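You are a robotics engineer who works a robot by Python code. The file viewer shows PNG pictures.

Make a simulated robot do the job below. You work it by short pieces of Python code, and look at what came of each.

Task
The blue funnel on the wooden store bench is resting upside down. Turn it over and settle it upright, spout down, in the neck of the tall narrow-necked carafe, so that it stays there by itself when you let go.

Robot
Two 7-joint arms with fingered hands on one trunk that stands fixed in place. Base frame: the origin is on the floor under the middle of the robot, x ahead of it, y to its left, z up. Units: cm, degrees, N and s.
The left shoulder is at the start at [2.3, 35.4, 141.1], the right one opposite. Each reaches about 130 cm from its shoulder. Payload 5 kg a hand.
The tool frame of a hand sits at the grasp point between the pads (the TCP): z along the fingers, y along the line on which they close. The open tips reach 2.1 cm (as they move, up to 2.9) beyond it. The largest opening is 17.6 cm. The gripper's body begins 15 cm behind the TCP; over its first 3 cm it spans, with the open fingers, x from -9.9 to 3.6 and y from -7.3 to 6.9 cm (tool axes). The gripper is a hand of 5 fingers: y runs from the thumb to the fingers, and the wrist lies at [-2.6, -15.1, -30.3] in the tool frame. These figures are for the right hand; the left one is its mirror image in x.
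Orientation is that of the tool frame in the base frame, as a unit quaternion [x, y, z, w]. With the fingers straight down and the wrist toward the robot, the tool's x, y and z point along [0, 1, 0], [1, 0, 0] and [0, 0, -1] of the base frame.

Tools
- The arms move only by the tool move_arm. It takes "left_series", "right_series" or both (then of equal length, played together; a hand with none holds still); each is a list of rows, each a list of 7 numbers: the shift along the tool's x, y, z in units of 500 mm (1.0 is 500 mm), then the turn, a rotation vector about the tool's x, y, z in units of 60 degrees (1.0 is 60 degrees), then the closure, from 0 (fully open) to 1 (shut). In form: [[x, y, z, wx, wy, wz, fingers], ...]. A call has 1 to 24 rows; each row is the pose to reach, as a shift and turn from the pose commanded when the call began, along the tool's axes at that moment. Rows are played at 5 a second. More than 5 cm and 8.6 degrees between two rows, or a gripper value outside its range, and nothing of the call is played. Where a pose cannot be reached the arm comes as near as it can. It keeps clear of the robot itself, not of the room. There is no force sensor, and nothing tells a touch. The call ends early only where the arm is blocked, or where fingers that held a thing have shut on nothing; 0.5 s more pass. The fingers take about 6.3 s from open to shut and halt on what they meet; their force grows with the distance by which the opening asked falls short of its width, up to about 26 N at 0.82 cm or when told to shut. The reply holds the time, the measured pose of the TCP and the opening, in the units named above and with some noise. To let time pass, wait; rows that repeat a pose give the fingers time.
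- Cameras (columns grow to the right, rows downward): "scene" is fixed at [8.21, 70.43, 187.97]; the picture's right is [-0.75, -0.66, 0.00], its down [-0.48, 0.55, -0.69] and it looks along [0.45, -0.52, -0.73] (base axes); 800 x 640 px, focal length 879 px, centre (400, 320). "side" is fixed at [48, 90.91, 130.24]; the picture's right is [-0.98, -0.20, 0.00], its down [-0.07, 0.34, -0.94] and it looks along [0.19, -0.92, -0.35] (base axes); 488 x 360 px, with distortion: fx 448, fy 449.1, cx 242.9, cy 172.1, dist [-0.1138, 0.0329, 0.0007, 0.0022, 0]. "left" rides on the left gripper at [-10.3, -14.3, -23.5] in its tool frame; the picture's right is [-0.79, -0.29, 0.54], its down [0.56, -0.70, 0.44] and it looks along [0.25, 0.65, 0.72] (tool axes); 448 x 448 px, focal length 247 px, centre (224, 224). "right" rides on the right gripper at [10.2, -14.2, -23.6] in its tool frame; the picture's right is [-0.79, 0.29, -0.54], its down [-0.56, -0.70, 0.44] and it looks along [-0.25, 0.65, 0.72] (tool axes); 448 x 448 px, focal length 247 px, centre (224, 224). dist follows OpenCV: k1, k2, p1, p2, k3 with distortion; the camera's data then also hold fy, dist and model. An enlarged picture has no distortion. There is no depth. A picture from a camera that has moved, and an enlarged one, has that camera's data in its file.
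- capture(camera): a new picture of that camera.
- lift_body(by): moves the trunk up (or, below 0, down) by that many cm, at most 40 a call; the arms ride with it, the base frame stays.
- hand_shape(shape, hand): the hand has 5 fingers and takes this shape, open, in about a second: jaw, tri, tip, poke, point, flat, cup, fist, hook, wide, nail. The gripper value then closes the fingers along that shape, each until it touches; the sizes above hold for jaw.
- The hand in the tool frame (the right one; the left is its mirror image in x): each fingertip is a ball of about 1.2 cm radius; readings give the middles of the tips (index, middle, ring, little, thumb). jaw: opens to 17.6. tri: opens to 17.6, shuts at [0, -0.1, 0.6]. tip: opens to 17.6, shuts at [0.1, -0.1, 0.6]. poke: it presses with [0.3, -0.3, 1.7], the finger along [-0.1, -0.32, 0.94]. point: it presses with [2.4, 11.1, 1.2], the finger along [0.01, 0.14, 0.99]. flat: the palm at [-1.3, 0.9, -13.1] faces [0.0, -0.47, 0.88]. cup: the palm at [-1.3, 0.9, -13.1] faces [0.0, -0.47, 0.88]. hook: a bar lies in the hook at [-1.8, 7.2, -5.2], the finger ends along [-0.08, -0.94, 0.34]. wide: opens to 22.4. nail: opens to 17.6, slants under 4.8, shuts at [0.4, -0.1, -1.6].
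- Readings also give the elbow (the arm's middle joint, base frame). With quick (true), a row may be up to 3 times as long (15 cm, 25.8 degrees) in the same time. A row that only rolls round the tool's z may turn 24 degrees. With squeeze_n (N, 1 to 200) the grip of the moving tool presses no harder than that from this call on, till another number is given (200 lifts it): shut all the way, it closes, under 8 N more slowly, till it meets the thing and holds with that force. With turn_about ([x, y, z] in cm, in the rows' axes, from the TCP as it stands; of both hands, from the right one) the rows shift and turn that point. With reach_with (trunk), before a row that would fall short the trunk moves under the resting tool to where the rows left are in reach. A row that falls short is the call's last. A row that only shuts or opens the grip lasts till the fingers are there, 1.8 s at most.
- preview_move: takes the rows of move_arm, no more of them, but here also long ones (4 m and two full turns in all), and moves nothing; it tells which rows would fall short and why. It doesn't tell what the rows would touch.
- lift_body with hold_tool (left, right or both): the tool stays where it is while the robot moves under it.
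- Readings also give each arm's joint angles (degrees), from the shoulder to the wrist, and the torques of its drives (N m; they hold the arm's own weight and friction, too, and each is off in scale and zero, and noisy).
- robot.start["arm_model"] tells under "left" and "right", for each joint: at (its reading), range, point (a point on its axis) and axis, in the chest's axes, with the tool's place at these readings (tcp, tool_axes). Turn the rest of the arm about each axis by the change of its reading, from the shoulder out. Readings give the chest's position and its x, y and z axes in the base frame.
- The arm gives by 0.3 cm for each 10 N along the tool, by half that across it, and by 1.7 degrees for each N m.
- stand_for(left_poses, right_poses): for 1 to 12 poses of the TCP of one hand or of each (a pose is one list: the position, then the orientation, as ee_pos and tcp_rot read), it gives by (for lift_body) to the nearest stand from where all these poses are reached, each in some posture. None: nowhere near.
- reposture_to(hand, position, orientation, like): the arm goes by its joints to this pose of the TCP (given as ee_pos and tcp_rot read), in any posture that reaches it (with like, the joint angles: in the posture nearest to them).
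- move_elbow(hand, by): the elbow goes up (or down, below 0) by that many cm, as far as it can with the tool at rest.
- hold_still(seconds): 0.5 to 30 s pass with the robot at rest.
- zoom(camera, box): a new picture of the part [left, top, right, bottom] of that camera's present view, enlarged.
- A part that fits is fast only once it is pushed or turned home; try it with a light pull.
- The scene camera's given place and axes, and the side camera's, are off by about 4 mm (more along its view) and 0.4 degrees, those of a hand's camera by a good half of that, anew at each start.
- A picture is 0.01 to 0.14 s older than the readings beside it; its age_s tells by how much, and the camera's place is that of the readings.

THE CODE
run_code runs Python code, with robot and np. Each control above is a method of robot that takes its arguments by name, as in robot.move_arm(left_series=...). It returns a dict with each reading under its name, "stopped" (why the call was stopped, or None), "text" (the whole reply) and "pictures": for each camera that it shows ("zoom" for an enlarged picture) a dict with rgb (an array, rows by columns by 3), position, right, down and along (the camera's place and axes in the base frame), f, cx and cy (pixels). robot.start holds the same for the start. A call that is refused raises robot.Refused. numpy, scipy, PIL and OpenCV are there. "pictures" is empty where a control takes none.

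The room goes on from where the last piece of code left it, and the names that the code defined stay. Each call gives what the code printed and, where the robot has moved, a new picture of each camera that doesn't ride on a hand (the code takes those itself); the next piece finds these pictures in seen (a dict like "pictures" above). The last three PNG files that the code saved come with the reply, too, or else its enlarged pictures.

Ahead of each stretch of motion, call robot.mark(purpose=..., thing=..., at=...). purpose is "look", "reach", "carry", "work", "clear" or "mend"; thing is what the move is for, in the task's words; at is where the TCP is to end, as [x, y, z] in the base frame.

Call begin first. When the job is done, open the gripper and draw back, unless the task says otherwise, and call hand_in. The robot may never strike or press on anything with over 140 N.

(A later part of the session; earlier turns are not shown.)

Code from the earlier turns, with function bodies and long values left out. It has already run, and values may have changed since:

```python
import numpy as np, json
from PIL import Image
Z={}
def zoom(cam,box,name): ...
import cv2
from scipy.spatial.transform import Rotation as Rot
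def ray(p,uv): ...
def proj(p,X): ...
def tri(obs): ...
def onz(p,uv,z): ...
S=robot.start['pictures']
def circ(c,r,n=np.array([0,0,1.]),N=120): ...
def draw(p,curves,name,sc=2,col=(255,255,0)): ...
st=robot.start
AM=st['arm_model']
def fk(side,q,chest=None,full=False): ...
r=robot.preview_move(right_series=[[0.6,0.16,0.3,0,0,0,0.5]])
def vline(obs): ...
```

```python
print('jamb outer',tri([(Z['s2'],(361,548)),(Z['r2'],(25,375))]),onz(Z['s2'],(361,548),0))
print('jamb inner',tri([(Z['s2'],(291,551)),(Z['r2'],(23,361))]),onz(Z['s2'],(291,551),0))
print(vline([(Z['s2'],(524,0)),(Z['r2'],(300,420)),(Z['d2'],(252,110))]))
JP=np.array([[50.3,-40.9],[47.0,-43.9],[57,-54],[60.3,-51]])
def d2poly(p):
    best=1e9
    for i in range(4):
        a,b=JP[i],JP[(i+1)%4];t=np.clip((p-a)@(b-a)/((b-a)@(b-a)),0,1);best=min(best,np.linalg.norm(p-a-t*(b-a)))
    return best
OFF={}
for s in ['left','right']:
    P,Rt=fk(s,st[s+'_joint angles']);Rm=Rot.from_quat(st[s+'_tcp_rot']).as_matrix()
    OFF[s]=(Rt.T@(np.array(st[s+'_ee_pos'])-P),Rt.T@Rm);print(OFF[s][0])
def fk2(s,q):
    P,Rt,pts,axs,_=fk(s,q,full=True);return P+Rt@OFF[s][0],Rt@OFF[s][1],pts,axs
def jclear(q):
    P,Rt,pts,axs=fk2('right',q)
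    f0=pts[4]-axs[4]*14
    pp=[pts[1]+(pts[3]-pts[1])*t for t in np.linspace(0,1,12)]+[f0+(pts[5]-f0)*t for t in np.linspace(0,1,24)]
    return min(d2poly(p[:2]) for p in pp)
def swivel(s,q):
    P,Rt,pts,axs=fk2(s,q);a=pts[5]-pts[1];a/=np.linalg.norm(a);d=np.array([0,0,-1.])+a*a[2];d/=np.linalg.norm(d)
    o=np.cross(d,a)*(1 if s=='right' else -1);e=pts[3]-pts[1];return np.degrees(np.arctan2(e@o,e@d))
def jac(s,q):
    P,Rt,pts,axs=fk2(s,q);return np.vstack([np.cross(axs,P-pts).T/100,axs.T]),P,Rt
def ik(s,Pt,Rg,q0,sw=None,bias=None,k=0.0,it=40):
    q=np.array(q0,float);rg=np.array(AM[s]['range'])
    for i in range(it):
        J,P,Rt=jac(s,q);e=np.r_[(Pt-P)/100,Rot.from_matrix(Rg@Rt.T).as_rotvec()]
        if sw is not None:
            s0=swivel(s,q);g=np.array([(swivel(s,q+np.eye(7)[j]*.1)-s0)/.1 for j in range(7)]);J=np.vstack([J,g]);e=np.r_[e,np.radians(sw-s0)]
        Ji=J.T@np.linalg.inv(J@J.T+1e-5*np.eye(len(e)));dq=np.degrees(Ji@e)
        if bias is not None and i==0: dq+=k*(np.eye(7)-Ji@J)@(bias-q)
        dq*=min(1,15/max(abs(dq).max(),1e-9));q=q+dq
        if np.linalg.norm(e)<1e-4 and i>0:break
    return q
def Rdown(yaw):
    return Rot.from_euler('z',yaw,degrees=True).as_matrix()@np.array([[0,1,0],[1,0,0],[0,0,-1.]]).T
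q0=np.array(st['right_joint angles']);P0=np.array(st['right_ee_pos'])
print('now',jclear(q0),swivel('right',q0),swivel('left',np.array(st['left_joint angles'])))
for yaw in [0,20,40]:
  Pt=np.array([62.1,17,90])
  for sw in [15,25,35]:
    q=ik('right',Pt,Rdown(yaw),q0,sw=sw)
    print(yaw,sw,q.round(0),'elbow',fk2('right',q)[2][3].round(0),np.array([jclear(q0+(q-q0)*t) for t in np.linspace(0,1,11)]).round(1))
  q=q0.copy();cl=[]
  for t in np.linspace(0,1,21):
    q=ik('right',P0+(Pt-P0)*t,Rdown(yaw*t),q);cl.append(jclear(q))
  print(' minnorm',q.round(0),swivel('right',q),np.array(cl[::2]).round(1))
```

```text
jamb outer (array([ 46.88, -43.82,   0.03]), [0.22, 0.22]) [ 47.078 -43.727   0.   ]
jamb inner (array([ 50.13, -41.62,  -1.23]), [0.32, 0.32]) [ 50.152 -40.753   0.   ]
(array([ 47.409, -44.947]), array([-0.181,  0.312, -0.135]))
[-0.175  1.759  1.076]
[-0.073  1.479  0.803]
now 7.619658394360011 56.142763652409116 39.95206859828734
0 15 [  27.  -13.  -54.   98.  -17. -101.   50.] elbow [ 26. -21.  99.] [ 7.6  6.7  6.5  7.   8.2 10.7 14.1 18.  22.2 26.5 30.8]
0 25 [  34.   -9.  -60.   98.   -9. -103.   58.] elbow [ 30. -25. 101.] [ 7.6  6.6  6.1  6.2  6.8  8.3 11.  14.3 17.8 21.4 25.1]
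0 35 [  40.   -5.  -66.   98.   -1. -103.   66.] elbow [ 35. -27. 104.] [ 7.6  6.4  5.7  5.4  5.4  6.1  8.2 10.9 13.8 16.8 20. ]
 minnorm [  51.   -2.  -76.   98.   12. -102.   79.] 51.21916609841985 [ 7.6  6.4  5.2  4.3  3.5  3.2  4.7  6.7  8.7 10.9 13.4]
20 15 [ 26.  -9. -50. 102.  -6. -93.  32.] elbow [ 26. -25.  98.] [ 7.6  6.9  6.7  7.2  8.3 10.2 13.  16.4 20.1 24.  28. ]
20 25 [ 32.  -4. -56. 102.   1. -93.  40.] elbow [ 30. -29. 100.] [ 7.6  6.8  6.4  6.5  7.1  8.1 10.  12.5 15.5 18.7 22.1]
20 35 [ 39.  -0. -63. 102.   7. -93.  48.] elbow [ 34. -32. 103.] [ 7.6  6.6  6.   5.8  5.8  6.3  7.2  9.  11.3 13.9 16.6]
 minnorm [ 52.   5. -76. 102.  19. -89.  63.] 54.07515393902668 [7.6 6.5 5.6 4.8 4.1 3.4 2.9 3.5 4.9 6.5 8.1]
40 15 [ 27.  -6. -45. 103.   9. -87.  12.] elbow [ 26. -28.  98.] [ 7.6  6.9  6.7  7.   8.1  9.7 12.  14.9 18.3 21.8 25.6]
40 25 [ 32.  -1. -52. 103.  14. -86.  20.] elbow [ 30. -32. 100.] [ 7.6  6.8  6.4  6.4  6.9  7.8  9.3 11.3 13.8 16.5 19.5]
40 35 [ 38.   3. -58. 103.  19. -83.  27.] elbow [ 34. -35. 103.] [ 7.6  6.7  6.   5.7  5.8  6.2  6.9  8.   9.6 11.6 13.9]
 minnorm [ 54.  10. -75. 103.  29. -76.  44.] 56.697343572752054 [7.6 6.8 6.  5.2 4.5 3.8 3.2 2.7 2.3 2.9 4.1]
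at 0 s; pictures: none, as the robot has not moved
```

```python
for Pt,yaw in [([52,12,90],0),([48,8,90],0),([48,8,90],15),([46,0,90],15),([45,-5,92],10)]:
  Pt=np.array(Pt,float)
  for sw in [10,20,30]:
    q=ik('right',Pt,Rdown(yaw),q0,sw=sw)
    print(Pt,yaw,sw,q.round(0),'elbow',fk2('right',q)[2][3].round(0),np.array([jclear(q0+(q-q0)*t) for t in np.linspace(0,1,11)]).round(1))
  q=q0.copy();cl=[]
  for t in np.linspace(0,1,21):
    q=ik('right',P0+(Pt-P0)*t,Rdown(yaw*t),q);cl.append(jclear(q))
  print('   minnorm',q.round(0),swivel('right',q).round(),fk2('right',q)[2][3].round(0),np.array(cl[::2]).round(1))
  for y2,sw in [(5,15),(5,22)]:
    q2=ik('right',np.array([62.1,17,88]),Rdown(y2),q,sw=sw)
    print('      then',q2.round(0),np.array([jclear(q+(q2-q)*t) for t in np.linspace(0,1,11)]).round(1))
```

```text
[52. 12. 90.] 0 10 [  17.   -9.  -57.  113.  -23. -107.   48.] elbow [ 18. -25.  95.] [ 7.6  7.6  8.1  9.2 11.1 13.6 17.1 21.1 25.3 29.8 34.4]
[52. 12. 90.] 0 20 [  24.   -5.  -63.  113.  -16. -110.   56.] elbow [ 24. -28.  96.] [ 7.6  7.4  7.6  8.3  9.4 11.1 13.6 16.8 20.3 24.  27.8]
[52. 12. 90.] 0 30 [  32.   -1.  -68.  113.   -7. -112.   65.] elbow [ 29. -31.  99.] [ 7.6  7.2  7.1  7.3  7.9  8.8 10.5 12.8 15.6 18.6 21.8]
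   minnorm [  47.    3.  -80.  113.    9. -111.   84.] 50.0 [ 39. -34. 107.] [ 7.6  6.9  6.2  5.7  5.1  4.7  5.1  6.5  8.4 10.3 12.3]
      then [ 26. -11. -54.  98. -15. -97.  47.] [12.3 13.9 15.6 17.3 19.1 20.9 22.7 24.5 26.3 28.2 30.1]
      then [ 30.  -8. -58.  98. -10. -98.  52.] [12.3 13.6 14.9 16.2 17.6 18.9 20.3 21.7 23.1 24.6 26. ]
[48.  8. 90.] 0 10 [  14.   -4.  -59.  121.  -24. -110.   48.] elbow [ 16. -28.  93.] [ 7.6  7.9  8.8 10.2 12.1 14.6 17.9 21.6 25.7 30.  34.5]
[48.  8. 90.] 0 20 [  22.   -0.  -64.  121.  -17. -113.   57.] elbow [ 21. -32.  95.] [ 7.6  7.7  8.3  9.1 10.5 12.2 14.4 17.2 20.5 23.9 27.6]
[48.  8. 90.] 0 30 [  29.    3.  -70.  121.   -9. -115.   66.] elbow [ 27. -34.  98.] [ 7.6  7.5  7.7  8.2  8.9  9.9 11.2 13.2 15.6 18.2 21.1]
   minnorm [  45.    7.  -82.  121.    8. -115.   85.] 49.0 [ 37. -38. 106.] [ 7.6  7.2  6.9  6.5  6.2  6.   5.8  6.5  7.7  9.3 11.1]
      then [ 26. -11. -54.  98. -15. -97.  47.] [11.1 12.8 14.6 16.4 18.3 20.2 22.1 24.1 26.1 28.1 30.1]
      then [ 30.  -8. -58.  98. -10. -98.  52.] [11.1 12.5 13.9 15.3 16.8 18.3 19.8 21.3 22.9 24.5 26. ]
[48.  8. 90.] 15 10 [  13.   -1.  -55.  124.  -15. -103.   35.] elbow [ 15. -31.  93.] [ 7.6  8.1  9.  10.5 12.4 14.9 17.9 21.4 25.3 29.4 33.7]
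[48.  8. 90.] 15 20 [  20.    3.  -60.  124.   -9. -105.   44.] elbow [ 21. -35.  95.] [ 7.6  7.9  8.5  9.5 10.9 12.7 14.8 17.3 20.2 23.3 26.7]
[48.  8. 90.] 15 30 [  28.    7.  -66.  124.   -3. -106.   53.] elbow [ 26. -38.  97.] [ 7.6  7.7  8.   8.6  9.5 10.5 11.9 13.4 15.3 17.6 20.1]
   minnorm [  46.   12.  -81.  124.   12. -104.   74.] 52.0 [ 38. -42. 107.] [7.6 7.4 7.2 7.  6.8 6.7 6.5 6.3 6.4 6.8 7.6]
      then [ 26. -11. -54.  98. -15. -97.  47.] [ 7.6  9.4 11.4 13.5 15.7 18.  20.3 22.7 25.2 27.6 30.1]
      then [ 30.  -8. -58.  98. -10. -98.  52.] [ 7.6  9.1 10.7 12.4 14.2 16.1 18.  20.  22.  24.  26. ]
[46.  0. 90.] 15 10 [   8.    5.  -50.  133.  -13. -103.   31.] elbow [ 11. -37.  92.] [ 7.6  8.5  9.9 11.6 13.8 16.5 19.5 22.8 26.4 30.  33.6]
[46.  0. 90.] 15 20 [  15.   11.  -56.  133.   -8. -104.   41.] elbow [ 17. -42.  94.] [ 7.6  8.4  9.4 10.8 12.5 14.5 16.7 19.2 22.  25.  28.1]
[46.  0. 90.] 15 30 [  23.   15.  -63.  133.   -2. -105.   50.] elbow [ 22. -45.  96.] [ 7.6  8.2  9.  10.  11.2 12.5 14.1 15.9 17.8 19.9 22.2]
   minnorm [  43.   22.  -80.  133.   11. -104.   73.] 53.0 [ 35. -50. 106.] [ 7.6  7.9  8.2  8.5  8.7  9.   9.3  9.5  9.8 10.  10.3]
      then [ 26. -11. -54.  98. -15. -97.  47.] [10.3 10.2 10.6 11.8 13.7 15.9 18.5 21.2 24.1 27.1 30.1]
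      then [ 30.  -8. -58.  98. -10. -98.  52.] [10.3 10.  10.1 10.9 12.3 14.1 16.2 18.5 20.9 23.5 26. ]
[45. -5. 92.] 10 10 [   6.    7.  -48.  139.  -15. -107.   32.] elbow [ 10. -39.  92.] [ 7.6  8.7 10.2 12.1 14.4 17.1 20.1 23.4 26.8 30.2 33.4]
[45. -5. 92.] 10 20 [  13.   13.  -54.  139.   -9. -109.   42.] elbow [ 15. -44.  94.] [ 7.6  8.6  9.8 11.3 13.1 15.1 17.4 19.9 22.7 25.5 28.5]
[45. -5. 92.] 10 30 [  21.   18.  -60.  139.   -3. -110.   52.] elbow [ 21. -48.  96.] [ 7.6  8.4  9.4 10.5 11.8 13.3 15.  16.8 18.7 20.8 23.1]
   minnorm [  42.   25.  -78.  139.   11. -109.   76.] 53.0 [ 34. -53. 107.] [ 7.6  8.   8.5  8.9  9.4  9.8 10.2 10.7 11.1 11.5 11.9]
      then [ 26. -11. -54.  98. -15. -97.  47.] [11.9 11.4 11.3 11.9 13.2 15.3 17.8 20.7 23.7 26.8 30.1]
      then [ 30.  -8. -58.  98. -10. -98.  52.] [11.9 11.2 10.9 11.1 11.9 13.5 15.5 17.9 20.5 23.2 26. ]
at 0 s; pictures: none, as the robot has not moved
```

```python
from scipy.spatial.transform import Slerp
def rv(v): return Rot.from_rotvec(np.radians(v)).as_matrix()
def slerp(Ra,Rb,t): return Ra@Rot.from_rotvec(Rot.from_matrix(Ra.T@Rb).as_rotvec()*t).as_matrix()
def follow(s,q,Pa,Ra,Pb,Rb,sw=None,n=20):
    qs=[];s0=swivel(s,q)
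    for t in np.linspace(0,1,n+1):
        q=ik(s,Pa+(Pb-Pa)*t,slerp(Ra,Rb,t),q,sw=None if sw is None else s0+(sw-s0)*t);qs.append(q)
    return qs
Ppre=np.array([62.1,17.2,89.]);Rg=Rdown(8)
qpre=ik('right',Ppre,Rg,q0,sw=17)
print(qpre,fk2('right',qpre)[2][3])
for Pt,R1 in [([45,-5,88],Rdown(8)),([44,-6,86],Rdown(8)),([46,-4,87],rv([8,-8,0])@Rdown(8)),([47,-3,87],rv([14,-12,0])@Rdown(8))]:
    Pt=np.array(Pt,float)
    for sw in [None,65,40]:
        qs=follow('right',q0,P0,Rdown(0),Pt,R1,sw);q=qs[-1]
        print(Pt,sw,q.round(0),fk2('right',q)[2][3].round(0),np.array([jclear(x) for x in qs[::4]]).round(1),np.array([jclear(q+(qpre-q)*t) for t in np.linspace(0,1,11)]).round(1))
    print(np.array([fk2('right',q+(qpre-q)*t)[0] for t in np.linspace(0,1,6)]).round(0).tolist())
def Rzy(z,y):
    z=np.array(z,float);z/=np.linalg.norm(z);y=np.array(y,float);y=y-z*(y@z);y/=np.linalg.norm(y);return np.stack([np.cross(y,z),y,z],1)
for n,Ph in [([-0.2,0.75,0.6],[60,26,96]),([0,0.8,0.6],[62,26,96]),([-0.3,0.9,0.3],[62,24,98])]:
    n=np.array(n)/np.linalg.norm(n);Ph=np.array(Ph,float)
    Rh=Rzy(n,[1,0.3,0])
    qs=follow('right',qpre,Ppre,Rg,Ph,Rh,n=30)
    print('R',n,np.degrees(Rot.from_matrix(Rg.T@Rh).magnitude()))
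    for q in qs[::5]: print('   ',q.round(0),round(swivel('right',q)),fk2('right',q)[2][3].round(0),fk2('right',q)[2][5].round(0),round(jclear(q),1))
    Rl=Rzy(-n,[1,0,0]);Pl=Ph+n*9.5
    ql=follow('left',np.array(st['left_joint angles']),np.array(st['left_ee_pos']),Rdown(0),Pl,Rl)[-1]
    print('  L',ql.round(0),fk2('left',ql)[2][3].round(0),fk2('left',ql)[2][5].round(0))
    ql=follow('left',ql,Pl,Rl,np.array([84.5,14.6,94]),Rdown(-15))[-1]
    print('  L',ql.round(0),fk2('left',ql)[2][3].round(0),fk2('left',ql)[2][5].round(0))
```

```text
[ 27.62   -9.828 -54.251  99.214 -11.545 -96.783  45.119] [ 26.19  -23.877  98.701]
[45. -5. 88.] None [  40.   26.  -80.  136.    7. -106.   77.] [ 32. -54. 105.] [ 7.6  8.8 10.  11.2 12.4 13.6] [13.6 13.  12.8 12.9 13.8 15.4 17.5 20.  22.7 25.6 28.6]
[45. -5. 88.] 65 [  52.   27.  -92.  136.   13. -104.   90.] [ 38. -55. 112.] [7.6 8.4 8.9 9.1 8.9 8.4] [ 8.4  7.6  7.3  7.6  9.2 11.8 14.7 18.  21.4 25.  28.6]
[45. -5. 88.] 40 [  28.   23.  -70.  136.   -1. -106.   65.] [ 25. -52. 100.] [ 7.6  9.5 11.7 14.2 16.8 19.5] [19.5 18.9 18.6 18.6 18.9 19.7 20.9 22.4 24.3 26.4 28.6]
[[45.0, -5.0, 88.0], [50.0, -0.0, 88.0], [54.0, 4.0, 88.0], [57.0, 9.0, 89.0], [60.0, 13.0, 89.0], [62.0, 17.0, 89.0]]
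[44. -6. 86.] None [  38.   28.  -82.  136.    4. -104.   78.] [ 30. -55. 105.] [ 7.6  9.1 10.7 12.3 13.8 15.4] [15.4 14.6 14.1 14.1 14.6 15.8 17.7 20.  22.7 25.6 28.6]
[44. -6. 86.] 65 [  51.   28.  -94.  136.   11. -102.   90.] [ 37. -56. 112.] [ 7.6  8.7  9.6 10.2 10.3  9.9] [ 9.9  9.   8.5  8.5  9.7 11.9 14.8 18.  21.4 25.  28.6]
[44. -6. 86.] 40 [  26.   25.  -71.  136.   -2. -104.   66.] [ 23. -53.  99.] [ 7.6  9.8 12.5 15.3 18.3 21.1] [21.1 20.3 19.8 19.6 19.6 20.1 21.1 22.5 24.3 26.3 28.6]
[[44.0, -6.0, 86.0], [49.0, -1.0, 86.0], [53.0, 3.0, 87.0], [57.0, 8.0, 88.0], [60.0, 13.0, 88.0], [62.0, 17.0, 89.0]]
[46. -4. 87.] None [ 35.  31. -83. 137.  -8. -94.  81.] [ 27. -58. 104.] [ 7.6  9.7 11.9 14.1 16.3 18.5] [18.5 17.3 16.5 16.  16.  16.6 18.1 20.2 22.7 25.5 28.6]
[46. -4. 87.] 65 [ 49.  31. -97. 137.  -3. -95.  94.] [ 35. -58. 111.] [ 7.6  9.3 10.8 12.  12.6 12.6] [12.6 11.3 10.5 10.2 10.6 12.2 14.8 17.9 21.3 24.9 28.6]
[46. -4. 87.] 40 [ 23.  29. -72. 137. -12. -92.  70.] [ 20. -56. 100.] [ 7.6 10.4 13.7 17.2 20.6 23.7] [23.7 22.6 21.7 21.2 20.9 20.9 21.5 22.6 24.2 26.3 28.6]
[[46.0, -4.0, 87.0], [51.0, -0.0, 87.0], [55.0, 4.0, 87.0], [59.0, 8.0, 88.0], [61.0, 12.0, 88.0], [62.0, 17.0, 89.0]]
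[47. -3. 87.] None [ 31.  34. -83. 137. -15. -86.  85.] [ 25. -60. 104.] [ 7.6 10.2 12.9 15.7 18.4 21. ] [21.  19.6 18.6 17.9 17.6 17.8 18.7 20.4 22.8 25.5 28.6]
[47. -3. 87.] 65 [ 46.  34. -98. 137. -12. -89.  98.] [ 33. -60. 110.] [ 7.6  9.8 11.9 13.5 14.6 15. ] [15.  13.5 12.3 11.8 11.7 12.8 14.9 17.8 21.2 24.8 28.6]
[47. -3. 87.] 40 [ 20.  32. -72. 137. -17. -83.  75.] [ 18. -59. 100.] [ 7.6 10.9 14.7 18.7 22.4 25.6] [25.6 24.3 23.3 22.5 22.  21.8 22.  22.8 24.3 26.2 28.6]
[[47.0, -3.0, 87.0], [52.0, 0.0, 86.0], [57.0, 4.0, 86.0], [60.0, 8.0, 87.0], [62.0, 12.0, 88.0], [62.0, 17.0, 89.0]]
R [-0.204  0.764  0.612] 127.77687350384939
    [ 28. -10. -54.  99. -12. -97.  45.] 17 [ 26. -24.  99.] [ 46.  12. 120.] 28.6
    [ 21.  -6. -44. 106.   1. -84.  47.] 10 [ 22. -28.  96.] [ 48.   3. 118.] 29.2
    [ 14.  -3. -36. 108.  18. -68.  45.] 6 [ 16. -31.  93.] [ 50.  -5. 113.] 28.6
    [  9.  -1. -30. 103.  40. -52.  39.] 4 [ 13. -33.  92.] [ 51. -10. 105.] 26.2
    [  7.  -0. -29.  92.  73. -39.  19.] 4 [ 11. -33.  92.] [ 51. -11.  95.] 25.7
    [  5. -10. -21.  77. 105. -46.  -8.] -11 [  9. -26.  93.] [51. -8. 84.] 30.4
    [  8. -20. -12.  56. 122. -62. -22.] -28 [ 11. -18.  95.] [50. -1. 75.] 37.6
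  L [-12.  16.  22. 132.  62. -68.  24.] [-5. 51. 94.] [ 35.  56. 117.]
  L [ 38.  12. -29.  96.  18. -86.  18.] [ 34.  44. 104.] [ 69.  22. 125.]
R [0.  0.8 0.6] 127.59022043110325
    [ 28. -10. -54.  99. -12. -97.  45.] 17 [ 26. -24.  99.] [ 46.  12. 120.] 28.6
    [ 20.  -6. -45. 106.  -1. -84.  49.] 10 [ 21. -27.  95.] [ 47.   3. 118.] 29.7
    [ 13.  -3. -37. 108.  12. -68.  51.] 5 [ 15. -30.  93.] [ 48.  -4. 113.] 30.1
    [  7.  -1. -32. 105.  30. -49.  48.] 2 [ 11. -32.  92.] [ 48.  -8. 105.] 28.6
    [  6.   2. -34.  96.  58. -28.  38.] 6 [ 10. -35.  92.] [48. -9. 96.] 27.7
    [  2.  -5. -30.  83. 110. -27.  -7.] -5 [  7. -29.  92.] [46. -6. 86.] 32.2
    [  1. -20. -17.  66. 127. -47. -24.] -29 [  6. -17.  95.] [45.  1. 78.] 40.6
  L [  0.  21.  19. 120.  69. -80.  24.] [ 5. 55. 95.] [ 45.  60. 118.]
  L [ 38.  14. -31.  96.  20. -85.  20.] [ 35.  45. 104.] [ 69.  22. 125.]
R [-0.302  0.905  0.302] 107.9314969404803
    [ 28. -10. -54.  99. -12. -97.  45.] 17 [ 26. -24.  99.] [ 46.  12. 120.] 28.6
    [ 22.  -6. -45. 106.   0. -87.  46.] 12 [ 23. -27.  96.] [ 48.   4. 119.] 28.6
    [ 17.  -4. -37. 107.  15. -75.  44.] 7 [ 19. -30.  94.] [ 50.  -3. 116.] 28.4
    [ 13.  -2. -30. 105.  32. -62.  40.] 5 [ 16. -32.  93.] [ 52.  -9. 110.] 26.1
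    [ 10.  -2. -27.  98.  54. -51.  29.] 3 [ 14. -32.  93.] [ 54. -12. 103.] 24.3
    [  9.  -5. -23.  88.  81. -47.  11.] -2 [ 12. -30.  92.] [ 55. -12.  94.] 25.2
    [  8. -12. -16.  75. 102. -54.  -6.] -13 [ 12. -24.  93.] [55. -8. 86.] 29.2
  L [-15.   5.  26. 124.  75. -61.  17.] [-8. 41. 93.] [ 33.  57. 106.]
  L [ 37.  10. -27.  96.  17. -86.  16.] [ 34.  43. 103.] [ 69.  22. 125.]
at 0 s; pictures: none, as the robot has not moved
```

```python
last=dict(st)
GR={'left':0.,'right':0.}
def upd(r,show=True):
    for k,v in r.items():
        if k not in('pictures',): last[k]=v
    if show: print(r['text'])
    return r
def pose(s): return np.array(last[s+'_ee_pos'],float),Rot.from_quat(last[s+'_tcp_rot']).as_matrix()
def rows(s,seq):
    P,R=pose(s);out=[]
    for p,r,g in seq:
        out.append([*map(float,R.T@(np.array(p)-P)/50),*map(float,np.degrees(Rot.from_matrix(R.T@r).as_rotvec())/60),float(g)])
    return out
def ease(t): return 0.3*t+0.7*(0.5-0.5*np.cos(np.pi*t))
def line(s,Pb,Rb,n,g=None,via=None):
    P,R=pose(s);g0=GR[s];g=g0 if g is None else g;Pb=np.array(Pb,float);seq=[]
    for i in range(1,n+1):
        t=ease(i/n)
        p=P+(Pb-P)*t if via is None else (1-t)**2*P+2*t*(1-t)*np.array(via)+t*t*Pb
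        seq.append((p,slerp(R,Rb,t),g0+(g-g0)*i/n))
    return seq
def go(show=True,**kw):
    a={}
    for s in ['left','right']:
        if s in kw: seq=kw.pop(s);a[s+'_series']=rows(s,seq)
    r=robot.move_arm(**a,**kw)
    for s in ['left','right']:
        if s+'_series' in a: GR[s]=a[s+'_series'][-1][6]
    return upd(r,show)
seq=line('right',[47,-3,89],rv([14,-12,0])@Rdown(8),14,g=0.45)
pv=robot.preview_move(right_series=rows('right',seq));print(pv['text'])
if 'every row is in reach' in pv['text']:
    robot.mark(purpose='reach',thing='blue funnel',at=[62.1,17.2,79.5])
    upd(robot.hand_shape(shape='tri',hand='right'))
    r=go(right=line('right',[47,-3,89],rv([14,-12,0])@Rdown(8),14,g=0.45))
    q=np.array(last['right_joint angles']);print(swivel('right',q),jclear(q),fk2('right',q)[0],fk('right',q)[0])
```

```text
every row is in reach
right fingertips at the last pose, as now bent (base frame): [[56.6, -0.8, 91.2], [57.1, -3.6, 90.4], [57.5, -6.6, 90.5], [57.0, -10.0, 92.9], [37.3, -4.0, 86.3]]
clock: 0.9
left_ee_pos: [72.42, 48.17, 114.48]
left_tcp_rot: [0.707, 0.707, 0.0, -0.002]
left_opening: 17.56
left_shape: jaw
left_fingertips: [[-1.09, 9.91, 0.54], [1.91, 10.04, 0.69], [4.76, 10.2, 0.09], [7.5, 9.81, -3.23], [0.0, -10.06, 0.33]]
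left_joint angles: [37.5, 42.9, -9.9, 118.8, 43.2, -103.7, 26.6]
left_joint torques: [54.49, 29.07, 21.19, 16.12, -2.44, 4.71, -1.16]
left_elbow: [27.44, 69.07, 113.67]
right_ee_pos: [53.77, -15.64, 105.63]
right_tcp_rot: [0.708, 0.706, -0.001, -0.001]
right_opening: 17.39
right_shape: tri
right_fingertips: [[1.46, 9.87, 0.61], [-1.49, 10.02, 0.67], [-4.37, -1.23, -9.19], [-6.38, -1.61, -9.76], [0.01, -10.15, 0.43]]
right_joint angles: [50.5, 31.2, -57.8, 141.4, 30.0, -117.1, 74.3]
right_joint torques: [48.83, -0.11, 19.76, 13.81, -4.73, 1.74, 0.63]
right_elbow: [37.59, -58.71, 113.98]
trunk travel left (down, up): [-56.9, 23.2]
chest position: [2.3, 0.1, 141.15]
chest axes: [[0.9996, 0.0, -0.0278], [0.0, 1.0, -0.0001], [0.0278, 0.0001, 0.9996]]
clock: 4.8
left_ee_pos: [72.44, 48.17, 114.47]
left_tcp_rot: [0.707, 0.707, 0.0, -0.002]
left_opening: 17.56
left_shape: jaw
left_fingertips: [[-1.09, 9.91, 0.54], [1.91, 10.04, 0.69], [4.76, 10.2, 0.09], [7.5, 9.81, -3.23], [0.0, -10.06, 0.33]]
left_joint angles: [37.5, 42.9, -9.9, 118.7, 43.3, -103.7, 26.6]
left_joint torques: [55.61, 28.55, 21.09, 16.48, -2.38, 4.63, -1.15]
left_elbow: [27.44, 69.07, 113.67]
right_ee_pos: [47.07, -3.12, 89.02]
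right_tcp_rot: [0.645, 0.747, 0.161, 0.0]
right_opening: 9.63
right_shape: tri
right_fingertips: [[1.42, 5.99, 0.68], [-1.52, 6.19, 0.72], [-4.33, -1.18, -9.74], [-6.34, -1.41, -10.79], [-0.01, -6.24, 0.51]]
right_joint angles: [34.6, 33.4, -84.2, 138.5, -12.6, -88.3, 84.9]
right_joint torques: [35.39, -2.66, 16.51, 27.78, -6.46, 2.43, 0.64]
right_elbow: [26.88, -60.0, 105.22]
right joints allow a turn about the tool's z of: [70.0, -110.0]
trunk travel left (down, up): [-56.9, 23.2]
chest position: [2.28, 0.07, 141.1]
chest axes: [[0.9996, 0.0, -0.028], [0.0, 1.0, -0.0001], [0.028, 0.0001, 0.9996]]
53.05556518871374 19.212410039611353 [47.305 -2.625 89.436] [45.694 -2.917 89.833]
at 5 s; pictures: scene, side
```

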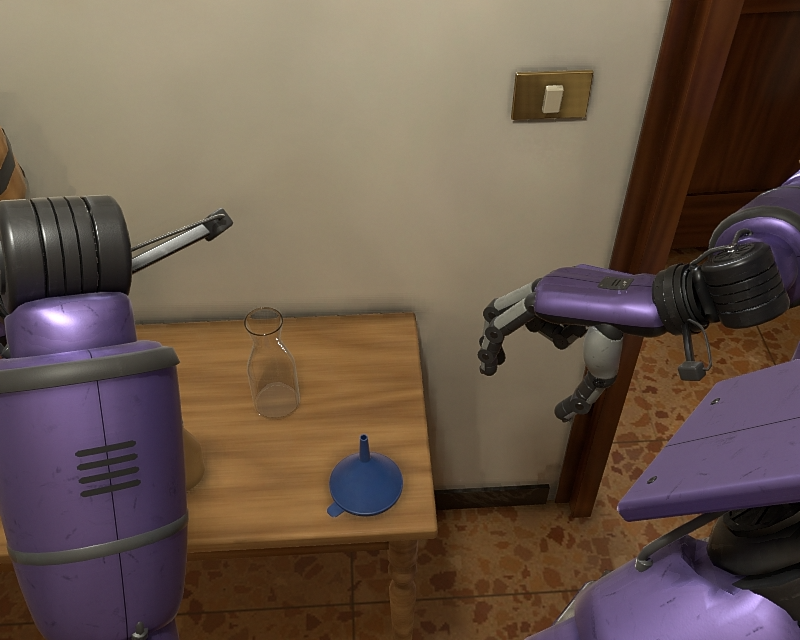

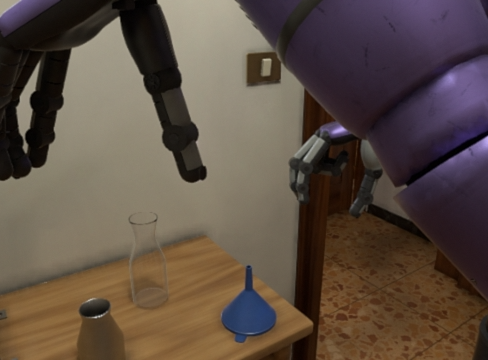

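```python
q1=np.array(last['right_joint angles'])
print(follow('right',q0,P0,Rdown(0),*pose('right'))[-1])
for sw in [17,22,27]:
    qpre=ik('right',Ppre,Rg,q1,sw=sw)
    print(sw,qpre,np.array([jclear(q1+(qpre-q1)*t) for t in np.linspace(0,1,11)]).round(1))
    tips=np.array(last['right_fingertips'])
    print([ (lambda P,R:(P+tips[[0,1,4]]@R.T)[:,2].min().round(1))(*fk2('right',q1+(qpre-q1)*t)[:2]) for t in np.linspace(0,1,11)])
p=robot.capture(camera='right')['pictures']['right'];Z['r_b']=p
Image.fromarray(p['rgb']).resize((896,896),Image.LANCZOS).save('right.png')
def zoomat(cam,X,half,name):
    p=robot.capture(camera=cam)['pictures'][cam];u,v=proj(p,X)[0];H,W=p['rgb'].shape[:2]
    h=half*p['f']/((np.array(X)-p['position'])@p['along'])
    box=[int(max(0,u-h)),int(max(0,v-h)),int(min(W,u+h)),int(min(H,v+h))]
    p=robot.zoom(camera=cam,box=box)['pictures']['zoom'];Z[name]=p;Image.fromarray(p['rgb']).save(name+'.png');return p
def tipcurves(s,p):
    P,R=pose(s);return [circ(P+R@np.array(t),1.2,P+R@np.array(t)-p['position']) for t in last[s+'_fingertips']]
P,R=pose('right')
p=zoomat('scene',P-6*R[:,2],12,'h1');p['rgb']=(255*(p['rgb']/255.)**0.6).astype(np.uint8);draw(p,tipcurves('right',p),'h1.png',sc=1)
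p=zoomat('side',P-4*R[:,2],10,'h2');p['rgb']=(255*(p['rgb']/255.)**0.6).astype(np.uint8);draw(p,tipcurves('right',p),'h2.png',sc=2)
```

```text
[ 32.188  33.995 -82.486 138.634 -13.464 -87.317  83.756]
17 [ 27.62   -9.828 -54.251  99.214 -11.545 -96.783  45.119] [19.2 17.8 16.8 16.2 16.1 16.5 17.8 19.8 22.4 25.4 28.6]
[np.float64(87.4), np.float64(87.3), np.float64(87.4), np.float64(87.6), np.float64(87.8), np.float64(88.0), np.float64(88.2), np.float64(88.3), np.float64(88.4), np.float64(88.5), np.float64(88.3)]
22 [ 30.683  -7.764 -57.185  99.214  -7.986 -97.452  49.036] [19.2 17.7 16.5 15.8 15.3 15.3 16.2 17.9 20.1 22.8 25.7]
[np.float64(87.4), np.float64(87.2), np.float64(87.1), np.float64(87.1), np.float64(87.3), np.float64(87.5), np.float64(87.7), np.float64(87.9), np.float64(88.1), np.float64(88.3), np.float64(88.3)]
27 [ 33.836  -5.86  -60.214  99.214  -4.384 -97.877  52.993] [19.2 17.6 16.3 15.2 14.5 14.2 14.7 15.9 17.9 20.3 22.9]
[np.float64(87.4), np.float64(87.0), np.float64(86.8), np.float64(86.8), np.float64(86.8), np.float64(87.0), np.float64(87.2), np.float64(87.4), np.float64(87.8), np.float64(88.1), np.float64(88.3)]
at 5 s; pictures: right.png, h1.png, h2.png
```

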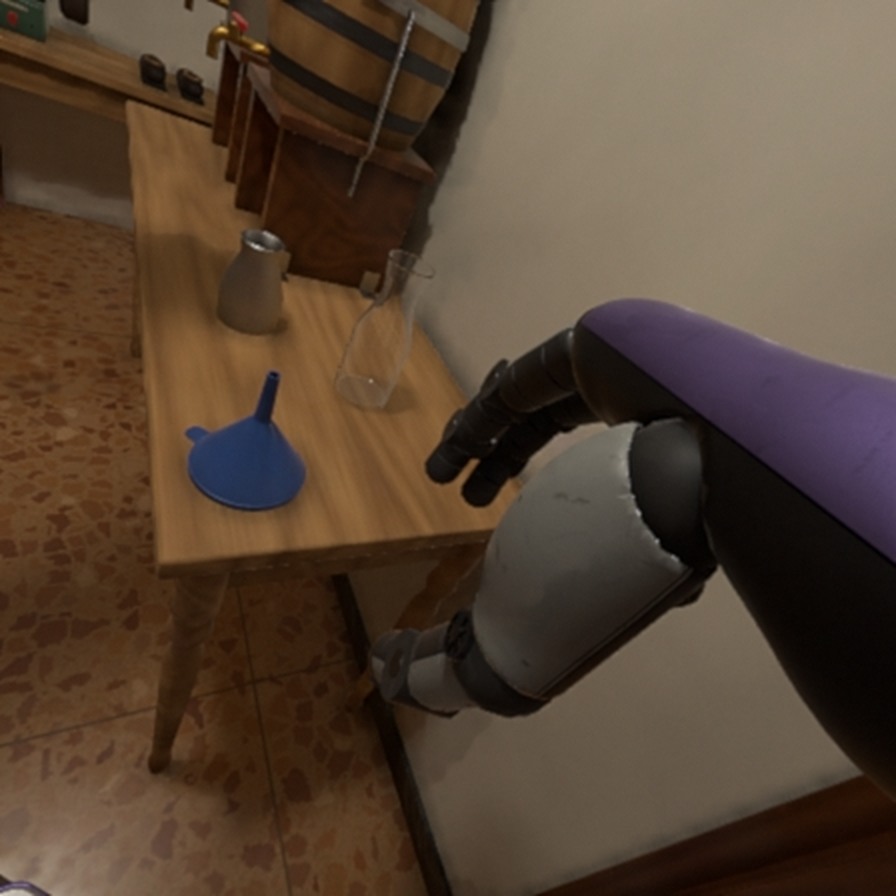

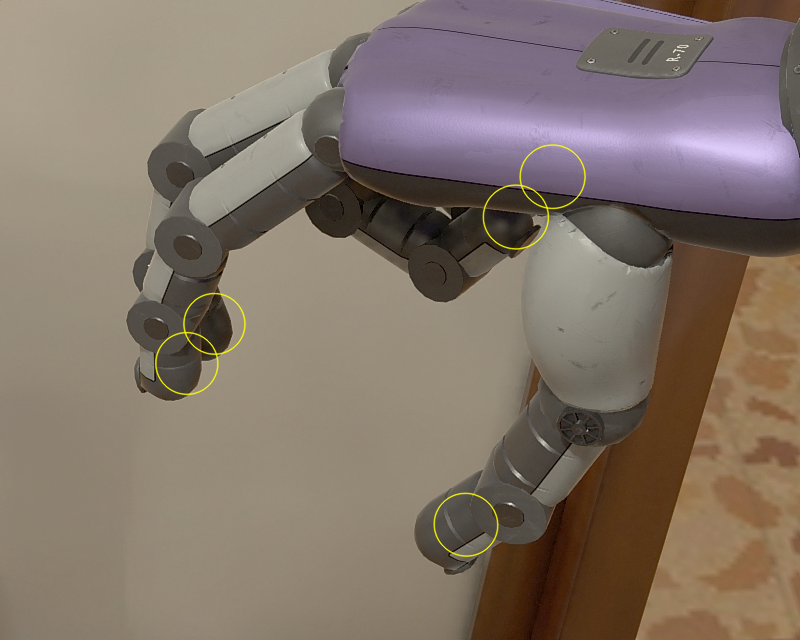

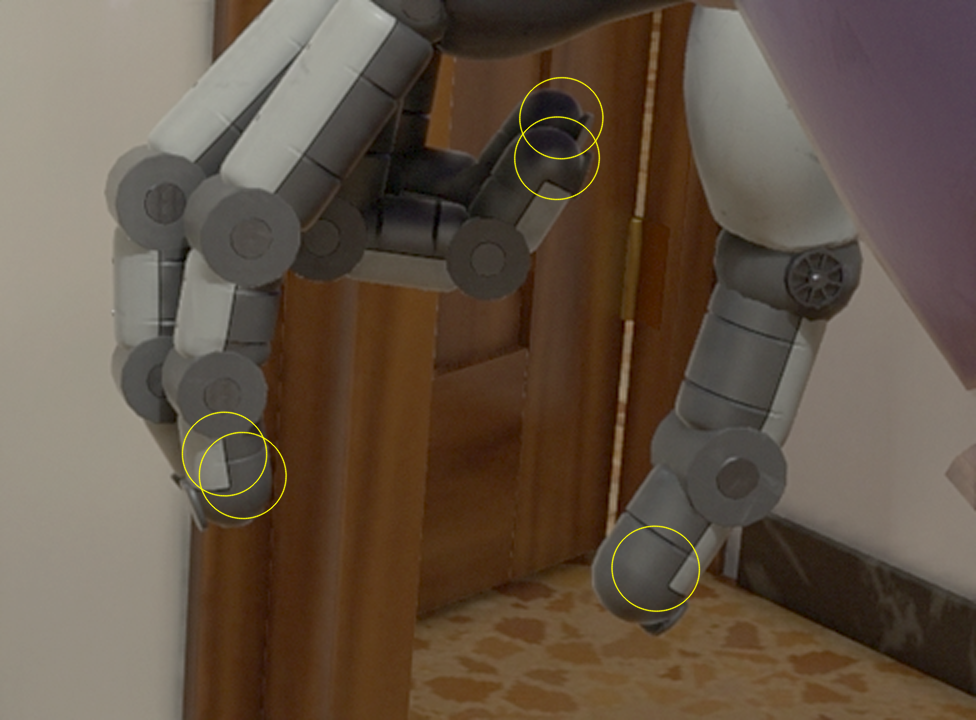

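```python
zoomat('right',[62.1,16.9,76],9,'rf2');zoomat('right',[84.5,14.6,88],6,'rc2')
Ppre=np.array([62.1,16.9,88.]);qpre=ik('right',Ppre,Rg,q1,sw=21)
robot.mark(purpose='reach',thing='blue funnel',at=[62.1,16.9,80])
r=upd(robot.reposture_to(hand='right',position=Ppre.tolist(),orientation=Rot.from_matrix(Rg).as_quat().tolist(),like=qpre.tolist()))
q=np.array(last['right_joint angles']);print(qpre,swivel('right',q),jclear(q))
p=zoomat('right',[62.1,16.9,82],10,'rf3');draw(p,tipcurves('right',p),'rf3.png',sc=2);
```

```text
clock: 8.1
left_ee_pos: [72.44, 48.16, 114.5]
left_tcp_rot: [0.707, 0.707, -0.001, -0.002]
left_opening: 17.56
left_shape: jaw
left_fingertips: [[-1.09, 9.91, 0.54], [1.91, 10.04, 0.69], [4.76, 10.2, 0.09], [7.5, 9.81, -3.23], [0.0, -10.06, 0.33]]
left_joint angles: [37.5, 42.9, -9.9, 118.8, 43.3, -103.7, 26.7]
left_joint torques: [53.96, 28.46, 20.19, 16.32, -2.45, 4.68, -1.06]
left_elbow: [27.44, 69.07, 113.67]
right_ee_pos: [62.11, 16.89, 88.05]
right_tcp_rot: [0.655, 0.756, 0.0, 0.001]
right_opening: 9.64
right_shape: tri
right_fingertips: [[1.42, 5.99, 0.68], [-1.6, 6.06, 0.76], [-4.33, -1.18, -9.74], [-6.34, -1.41, -10.79], [-0.01, -6.24, 0.51]]
right_joint angles: [44.1, -0.9, -70.7, 98.6, 6.7, -96.8, 65.2]
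right_joint torques: [53.66, -24.94, 18.98, 25.46, -4.92, 2.39, 0.71]
right_elbow: [37.5, -31.19, 105.64]
trunk travel left (down, up): [-56.9, 23.2]
chest position: [2.3, 0.06, 141.11]
chest axes: [[0.9996, 0.0, -0.0281], [0.0, 1.0, 0.0], [0.0281, 0.0, 0.9996]]
[ 29.512  -7.594 -56.736  99.026  -8.831 -96.391  48.442] 42.889251157174236 15.059165138161408
at 8 s; pictures: scene, side, rf2.png, rc2.png, rf3.png
```

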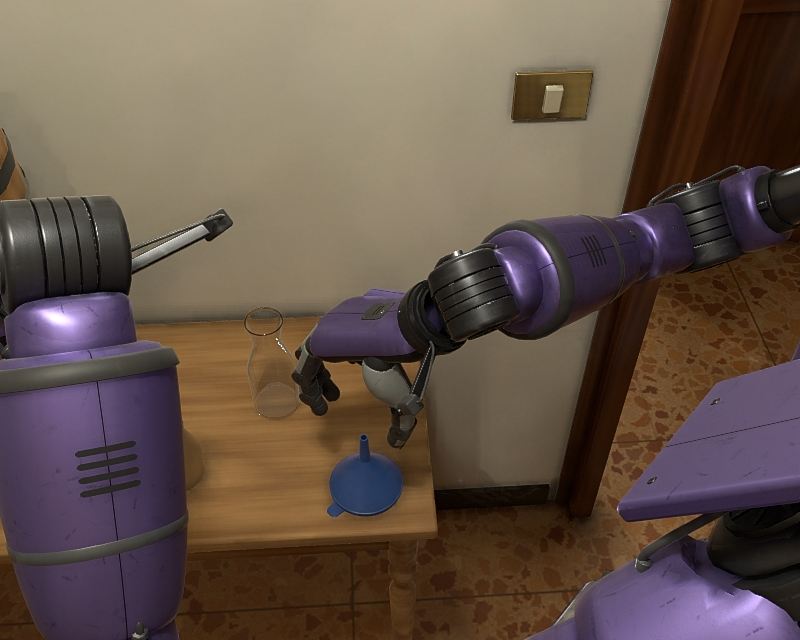

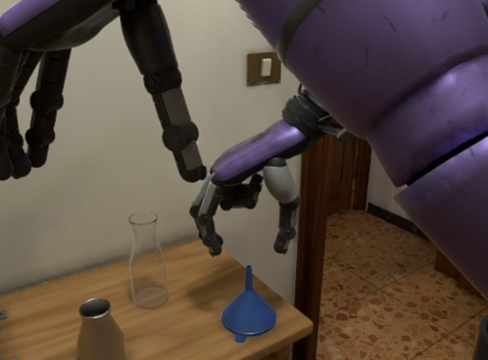

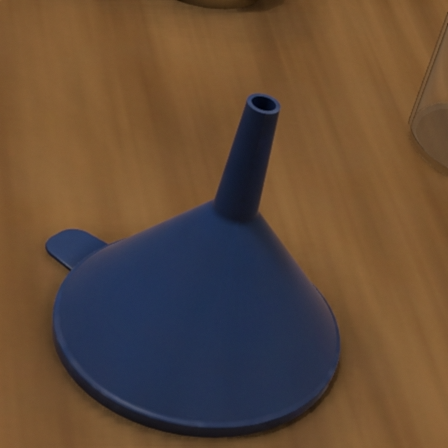

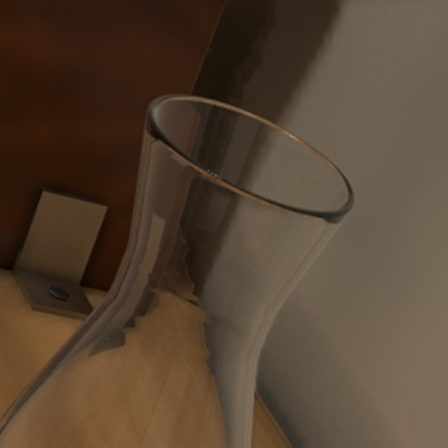

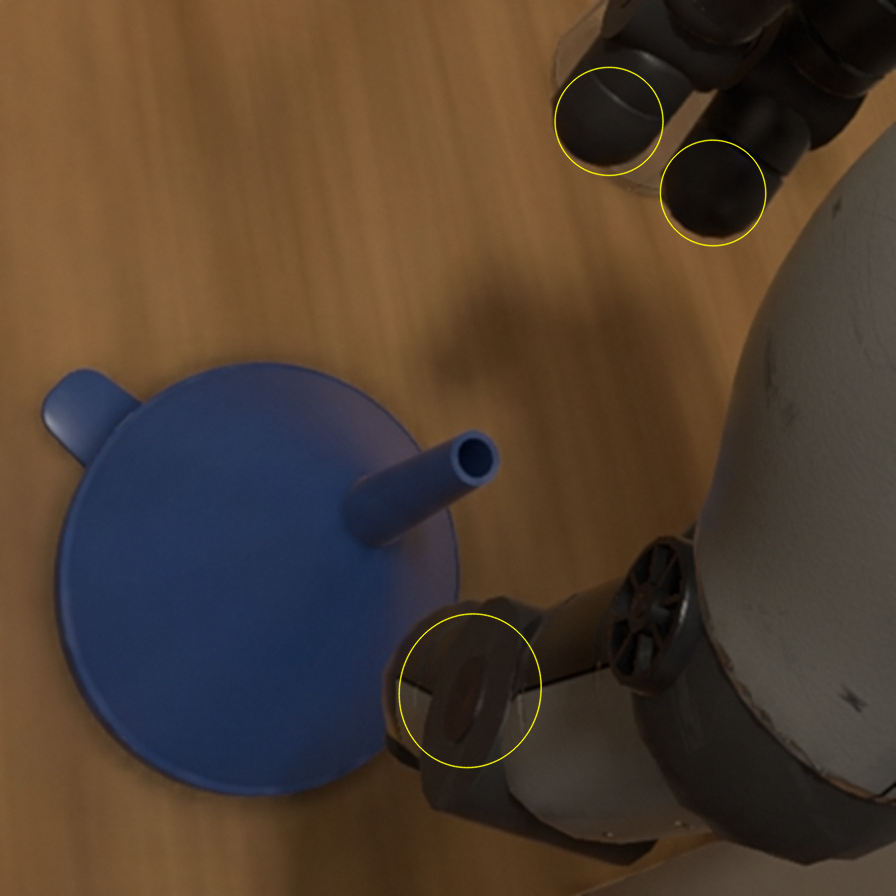

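```python
q2=np.array(last['right_joint angles'])
print('passed',np.array([jclear(q1+(q2-q1)*t) for t in np.linspace(0,1,11)]).round(1))
print('tip',tri([(Z['sf'],(394,135)),(Z['df'],(240,42)),(Z['rf'],(62,108)),(Z['rf2'],(263.5,104)),(Z['rf3'],(476/2,458.5/2))]))
print('tip hand only',tri([(Z['rf'],(62,108)),(Z['rf2'],(263.5,104)),(Z['rf3'],(476/2,458.5/2))]))
print('carafe rim',tri([(Z['sc'],(369,130)),(Z['dc'],(227.5,53)),(Z['rc'],(264,109)),(Z['rc2'],(250,158)),(Z['lc'],(357,126))]))
P,R=pose('right');Pg=np.array([62.1,16.85,80.0])
qs=follow('right',q2,P,R,Pg,Rg);qg=qs[-1];print(qg,jclear(qg),fk2('right',qg)[2][3])
def wall(p): return (p[:2]-np.array([80.5,-16.1]))@np.array([-0.697,0.717])
def bez(P,V,Pb,t): return (1-t)**2*P+2*t*(1-t)*np.array(V)+t*t*Pb
for n,Ph,yy in [([0,0.8,0.6],[62,30,98],[1,0.3,0]),([0,0.9,0.45],[62,30,98],[1,0,0]),([0.15,0.87,0.45],[64,28,98],[1,0,0])]:
    n=np.array(n)/np.linalg.norm(n);Ph=np.array(Ph,float)
    Rh=Rzy(n,yy);q=qg
    print('R',n,np.degrees(Rot.from_matrix(Rg.T@Rh).magnitude()))
    for i,t in enumerate(np.linspace(0,1,31)):
        q=ik('right',bez(Pg+[0,0,4],Pg+[0,6,16],Ph,t),slerp(Rg,Rh,t),q)
        if i%5==0: pts=fk2('right',q)[2];print('   ',q.round(0),round(swivel('right',q)),pts[3].round(0),pts[5].round(0),round(jclear(q),1),round(wall(pts[5]),1))
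    Rl=Rzy(-n,[1,0,0]);Pl=Ph+n*16
    ql=follow('left',np.array(st['left_joint angles']),np.array(st['left_ee_pos']),Rdown(0),Pl,Rl)[-1]
    print('  L',Pl,ql.round(0),fk2('left',ql)[2][3].round(0),fk2('left',ql)[2][5].round(0))
    ql=follow('left',ql,Pl,Rl,np.array([84.5,14.6,94]),Rdown(-15))[-1]
    print('  L',ql.round(0),fk2('left',ql)[2][3].round(0),fk2('left',ql)[2][5].round(0))
print('tap etc',tri([(Z['r_b'],(283/2,108/2)),(S['left'],(520/2,396/2))]))
```

```text
passed [19.2 17.2 15.4 13.7 12.3 11.  10.2 10.4 11.6 13.3 15.1]
tip (array([62.11, 16.74, 82.36]), [0.26, 0.04, 0.11, 0.05, 0.33])
tip hand only (array([61.82, 16.58, 82.71]), [0.02, 0.1, 0.1])
carafe rim (array([84.41, 14.69, 89.93]), [0.4, 0.27, 0.06, 0.08, 0.72])
[ 40.349   0.614 -73.573  93.863   3.522 -89.227  67.587] 15.646375655667624 [ 34.92  -32.347 103.321]
R [0.  0.8 0.6] 127.59022043110325
    [ 42.   0. -72.  97.   5. -93.  67.] 43 [ 36. -32. 104.] [ 46.  12. 115.] 15.2 44.4
    [ 36.   7. -64. 105.  10. -79.  72.] 37 [ 32. -38. 101.] [ 47.   4. 116.] 13.9 37.4
    [ 29.  11. -56. 107.  16. -61.  76.] 33 [ 27. -42.  98.] [ 48.  -3. 113.] 16.8 32.0
    [ 22.  13. -52. 105.  23. -40.  78.] 29 [ 22. -43.  96.] [ 48.  -7. 106.] 19.6 29.2
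    [ 18.  12. -53.  97.  34. -15.  79.] 28 [ 19. -43.  95.] [48. -7. 97.] 21.4 29.6
    [ 23.  11. -64.  84.  44.  14.  86.] 35 [ 22. -41.  96.] [47. -3. 88.] 21.0 33.2
    [ 25.   1. -72.  65.  44.  41. 101.] 35 [ 24. -33.  96.] [45.  5. 80.] 24.1 40.0
  L [ 62.   42.8 107.6] [  5.  25.  28. 116.  76. -88.  23.] [ 9. 58. 97.] [ 45.  69. 124.]
  L [ 38.  14. -31.  96.  20. -85.  20.] [ 35.  45. 104.] [ 69.  22. 125.]
R [0.    0.894 0.447] 116.73748861888743
    [ 42.   0. -72.  97.   5. -93.  67.] 43 [ 36. -32. 104.] [ 46.  12. 115.] 15.2 44.4
    [ 37.   7. -65. 105.   8. -80.  72.] 38 [ 33. -38. 102.] [ 46.   4. 116.] 13.7 38.5
    [ 30.  11. -59. 108.  11. -62.  77.] 34 [ 28. -42.  99.] [ 47.  -2. 113.] 16.4 33.8
    [ 23.  13. -55. 107.  14. -42.  81.] 30 [ 23. -44.  96.] [ 47.  -6. 107.] 19.6 31.2
    [ 17.  12. -53. 100.  18. -19.  83.] 26 [ 19. -43.  94.] [46. -6. 99.] 22.6 31.1
    [ 16.   8. -55.  88.  24.   6.  87.] 24 [ 18. -40.  94.] [46. -3. 90.] 25.1 33.6
    [ 18.   1. -60.  70.  27.  32.  95.] 22 [ 19. -33.  94.] [45.  4. 82.] 28.4 38.8
  L [ 62.     44.311 105.155] [  3.  22.  31. 109.  83. -87.  18.] [ 7. 56. 96.] [ 45.  73. 117.]
  L [ 38.  13. -30.  96.  19. -86.  18.] [ 34.  45. 104.] [ 69.  22. 125.]
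R [0.151 0.878 0.454] 118.32473544558094
    [ 42.   0. -72.  97.   5. -93.  67.] 43 [ 36. -32. 104.] [ 46.  12. 115.] 15.2 44.4
    [ 36.   6. -66. 105.   6. -80.  73.] 38 [ 32. -37. 101.] [ 46.   5. 115.] 14.1 39.2
    [ 29.  11. -60. 109.   6. -64.  81.] 34 [ 27. -42.  98.] [ 45.  -1. 112.] 17.3 35.2
    [ 20.  12. -55. 108.   5. -43.  88.] 28 [ 21. -43.  95.] [ 45.  -5. 107.] 21.6 33.2
    [ 12.   9. -50. 102.   4. -21.  93.] 19 [ 15. -40.  93.] [44. -5. 99.] 26.6 33.5
    [  7.   2. -46.  90.   5.   2.  97.] 9 [ 11. -35.  92.] [43. -2. 91.] 32.1 36.2
    [  7.  -6. -44.  74.   9.  26. 101.] 0 [ 10. -27.  92.] [43.  4. 83.] 37.5 41.1
  L [ 66.422  42.048 105.266] [ 13.  25.  23.  99.  83. -91.  18.] [15. 58. 98.] [ 54.  73. 118.]
  L [ 39.  14. -31.  96.  20. -85.  20.] [ 35.  45. 104.] [ 69.  22. 125.]
tap etc (array([97.38, 42.5 , 94.95]), [0.11, 0.11])
at 8 s; pictures: none, as the robot has not moved
```

```python
T=onz(Z['rf3'],(476/2,458.5/2),82.4);print(T)
Pg=np.array([62.02,16.6,79.5])-0.35*Rg[:,1]
robot.mark(purpose='reach',thing='blue funnel',at=Pg.tolist())
seq=line('right',Pg,Rg,10,g=0.76)+[(Pg,Rg,1.0)]*2
r=go(right=seq,squeeze_n=12)
p=zoomat('right',[62.1,16.9,78],9,'rg');draw(p,tipcurves('right',p),'rg.png',sc=2)
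p=zoomat('side',[62.1,16.9,78],9,'dg');draw(p,[],'dg.png',sc=2)
p=zoomat('scene',[62.1,16.9,77],9,'sg')
```

```text
[62.082 16.416 82.4  ]
clock: 12.9
left_ee_pos: [72.43, 48.17, 114.48]
left_tcp_rot: [0.707, 0.707, 0.0, -0.002]
left_opening: 17.56
left_shape: jaw
left_fingertips: [[-1.09, 9.91, 0.54], [1.91, 10.04, 0.69], [4.76, 10.2, 0.09], [7.5, 9.81, -3.23], [0.0, -10.06, 0.33]]
left_joint angles: [37.5, 42.9, -9.9, 118.8, 43.3, -103.7, 26.7]
left_joint torques: [54.83, 28.1, 21.28, 15.87, -2.42, 4.73, -1.09]
left_elbow: [27.44, 69.07, 113.67]
right_ee_pos: [61.67, 16.56, 79.33]
right_tcp_rot: [0.658, 0.753, 0.0, 0.0]
right_opening: 0.0
right_shape: tri
right_fingertips: [[1.45, 0.75, 0.7], [-1.64, 0.66, 0.57], [-4.36, -1.22, -10.19], [-6.29, -1.32, -11.46], [0.03, -0.98, 0.37]]
right_joint angles: [39.3, 0.4, -72.9, 93.7, 2.4, -89.2, 66.9]
right_joint torques: [52.21, -27.26, 17.58, 27.98, -4.94, 2.16, 0.73]
right_elbow: [34.55, -32.17, 102.72]
right joints allow a turn about the tool's z of: [40.0, -160.0]
trunk travel left (down, up): [-56.9, 23.2]
chest position: [2.3, 0.08, 141.11]
chest axes: [[0.9996, 0.0, -0.028], [0.0, 1.0, -0.0001], [0.028, 0.0001, 0.9996]]
at 13 s; pictures: scene, side, rg.png, dg.png, sg.png
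```

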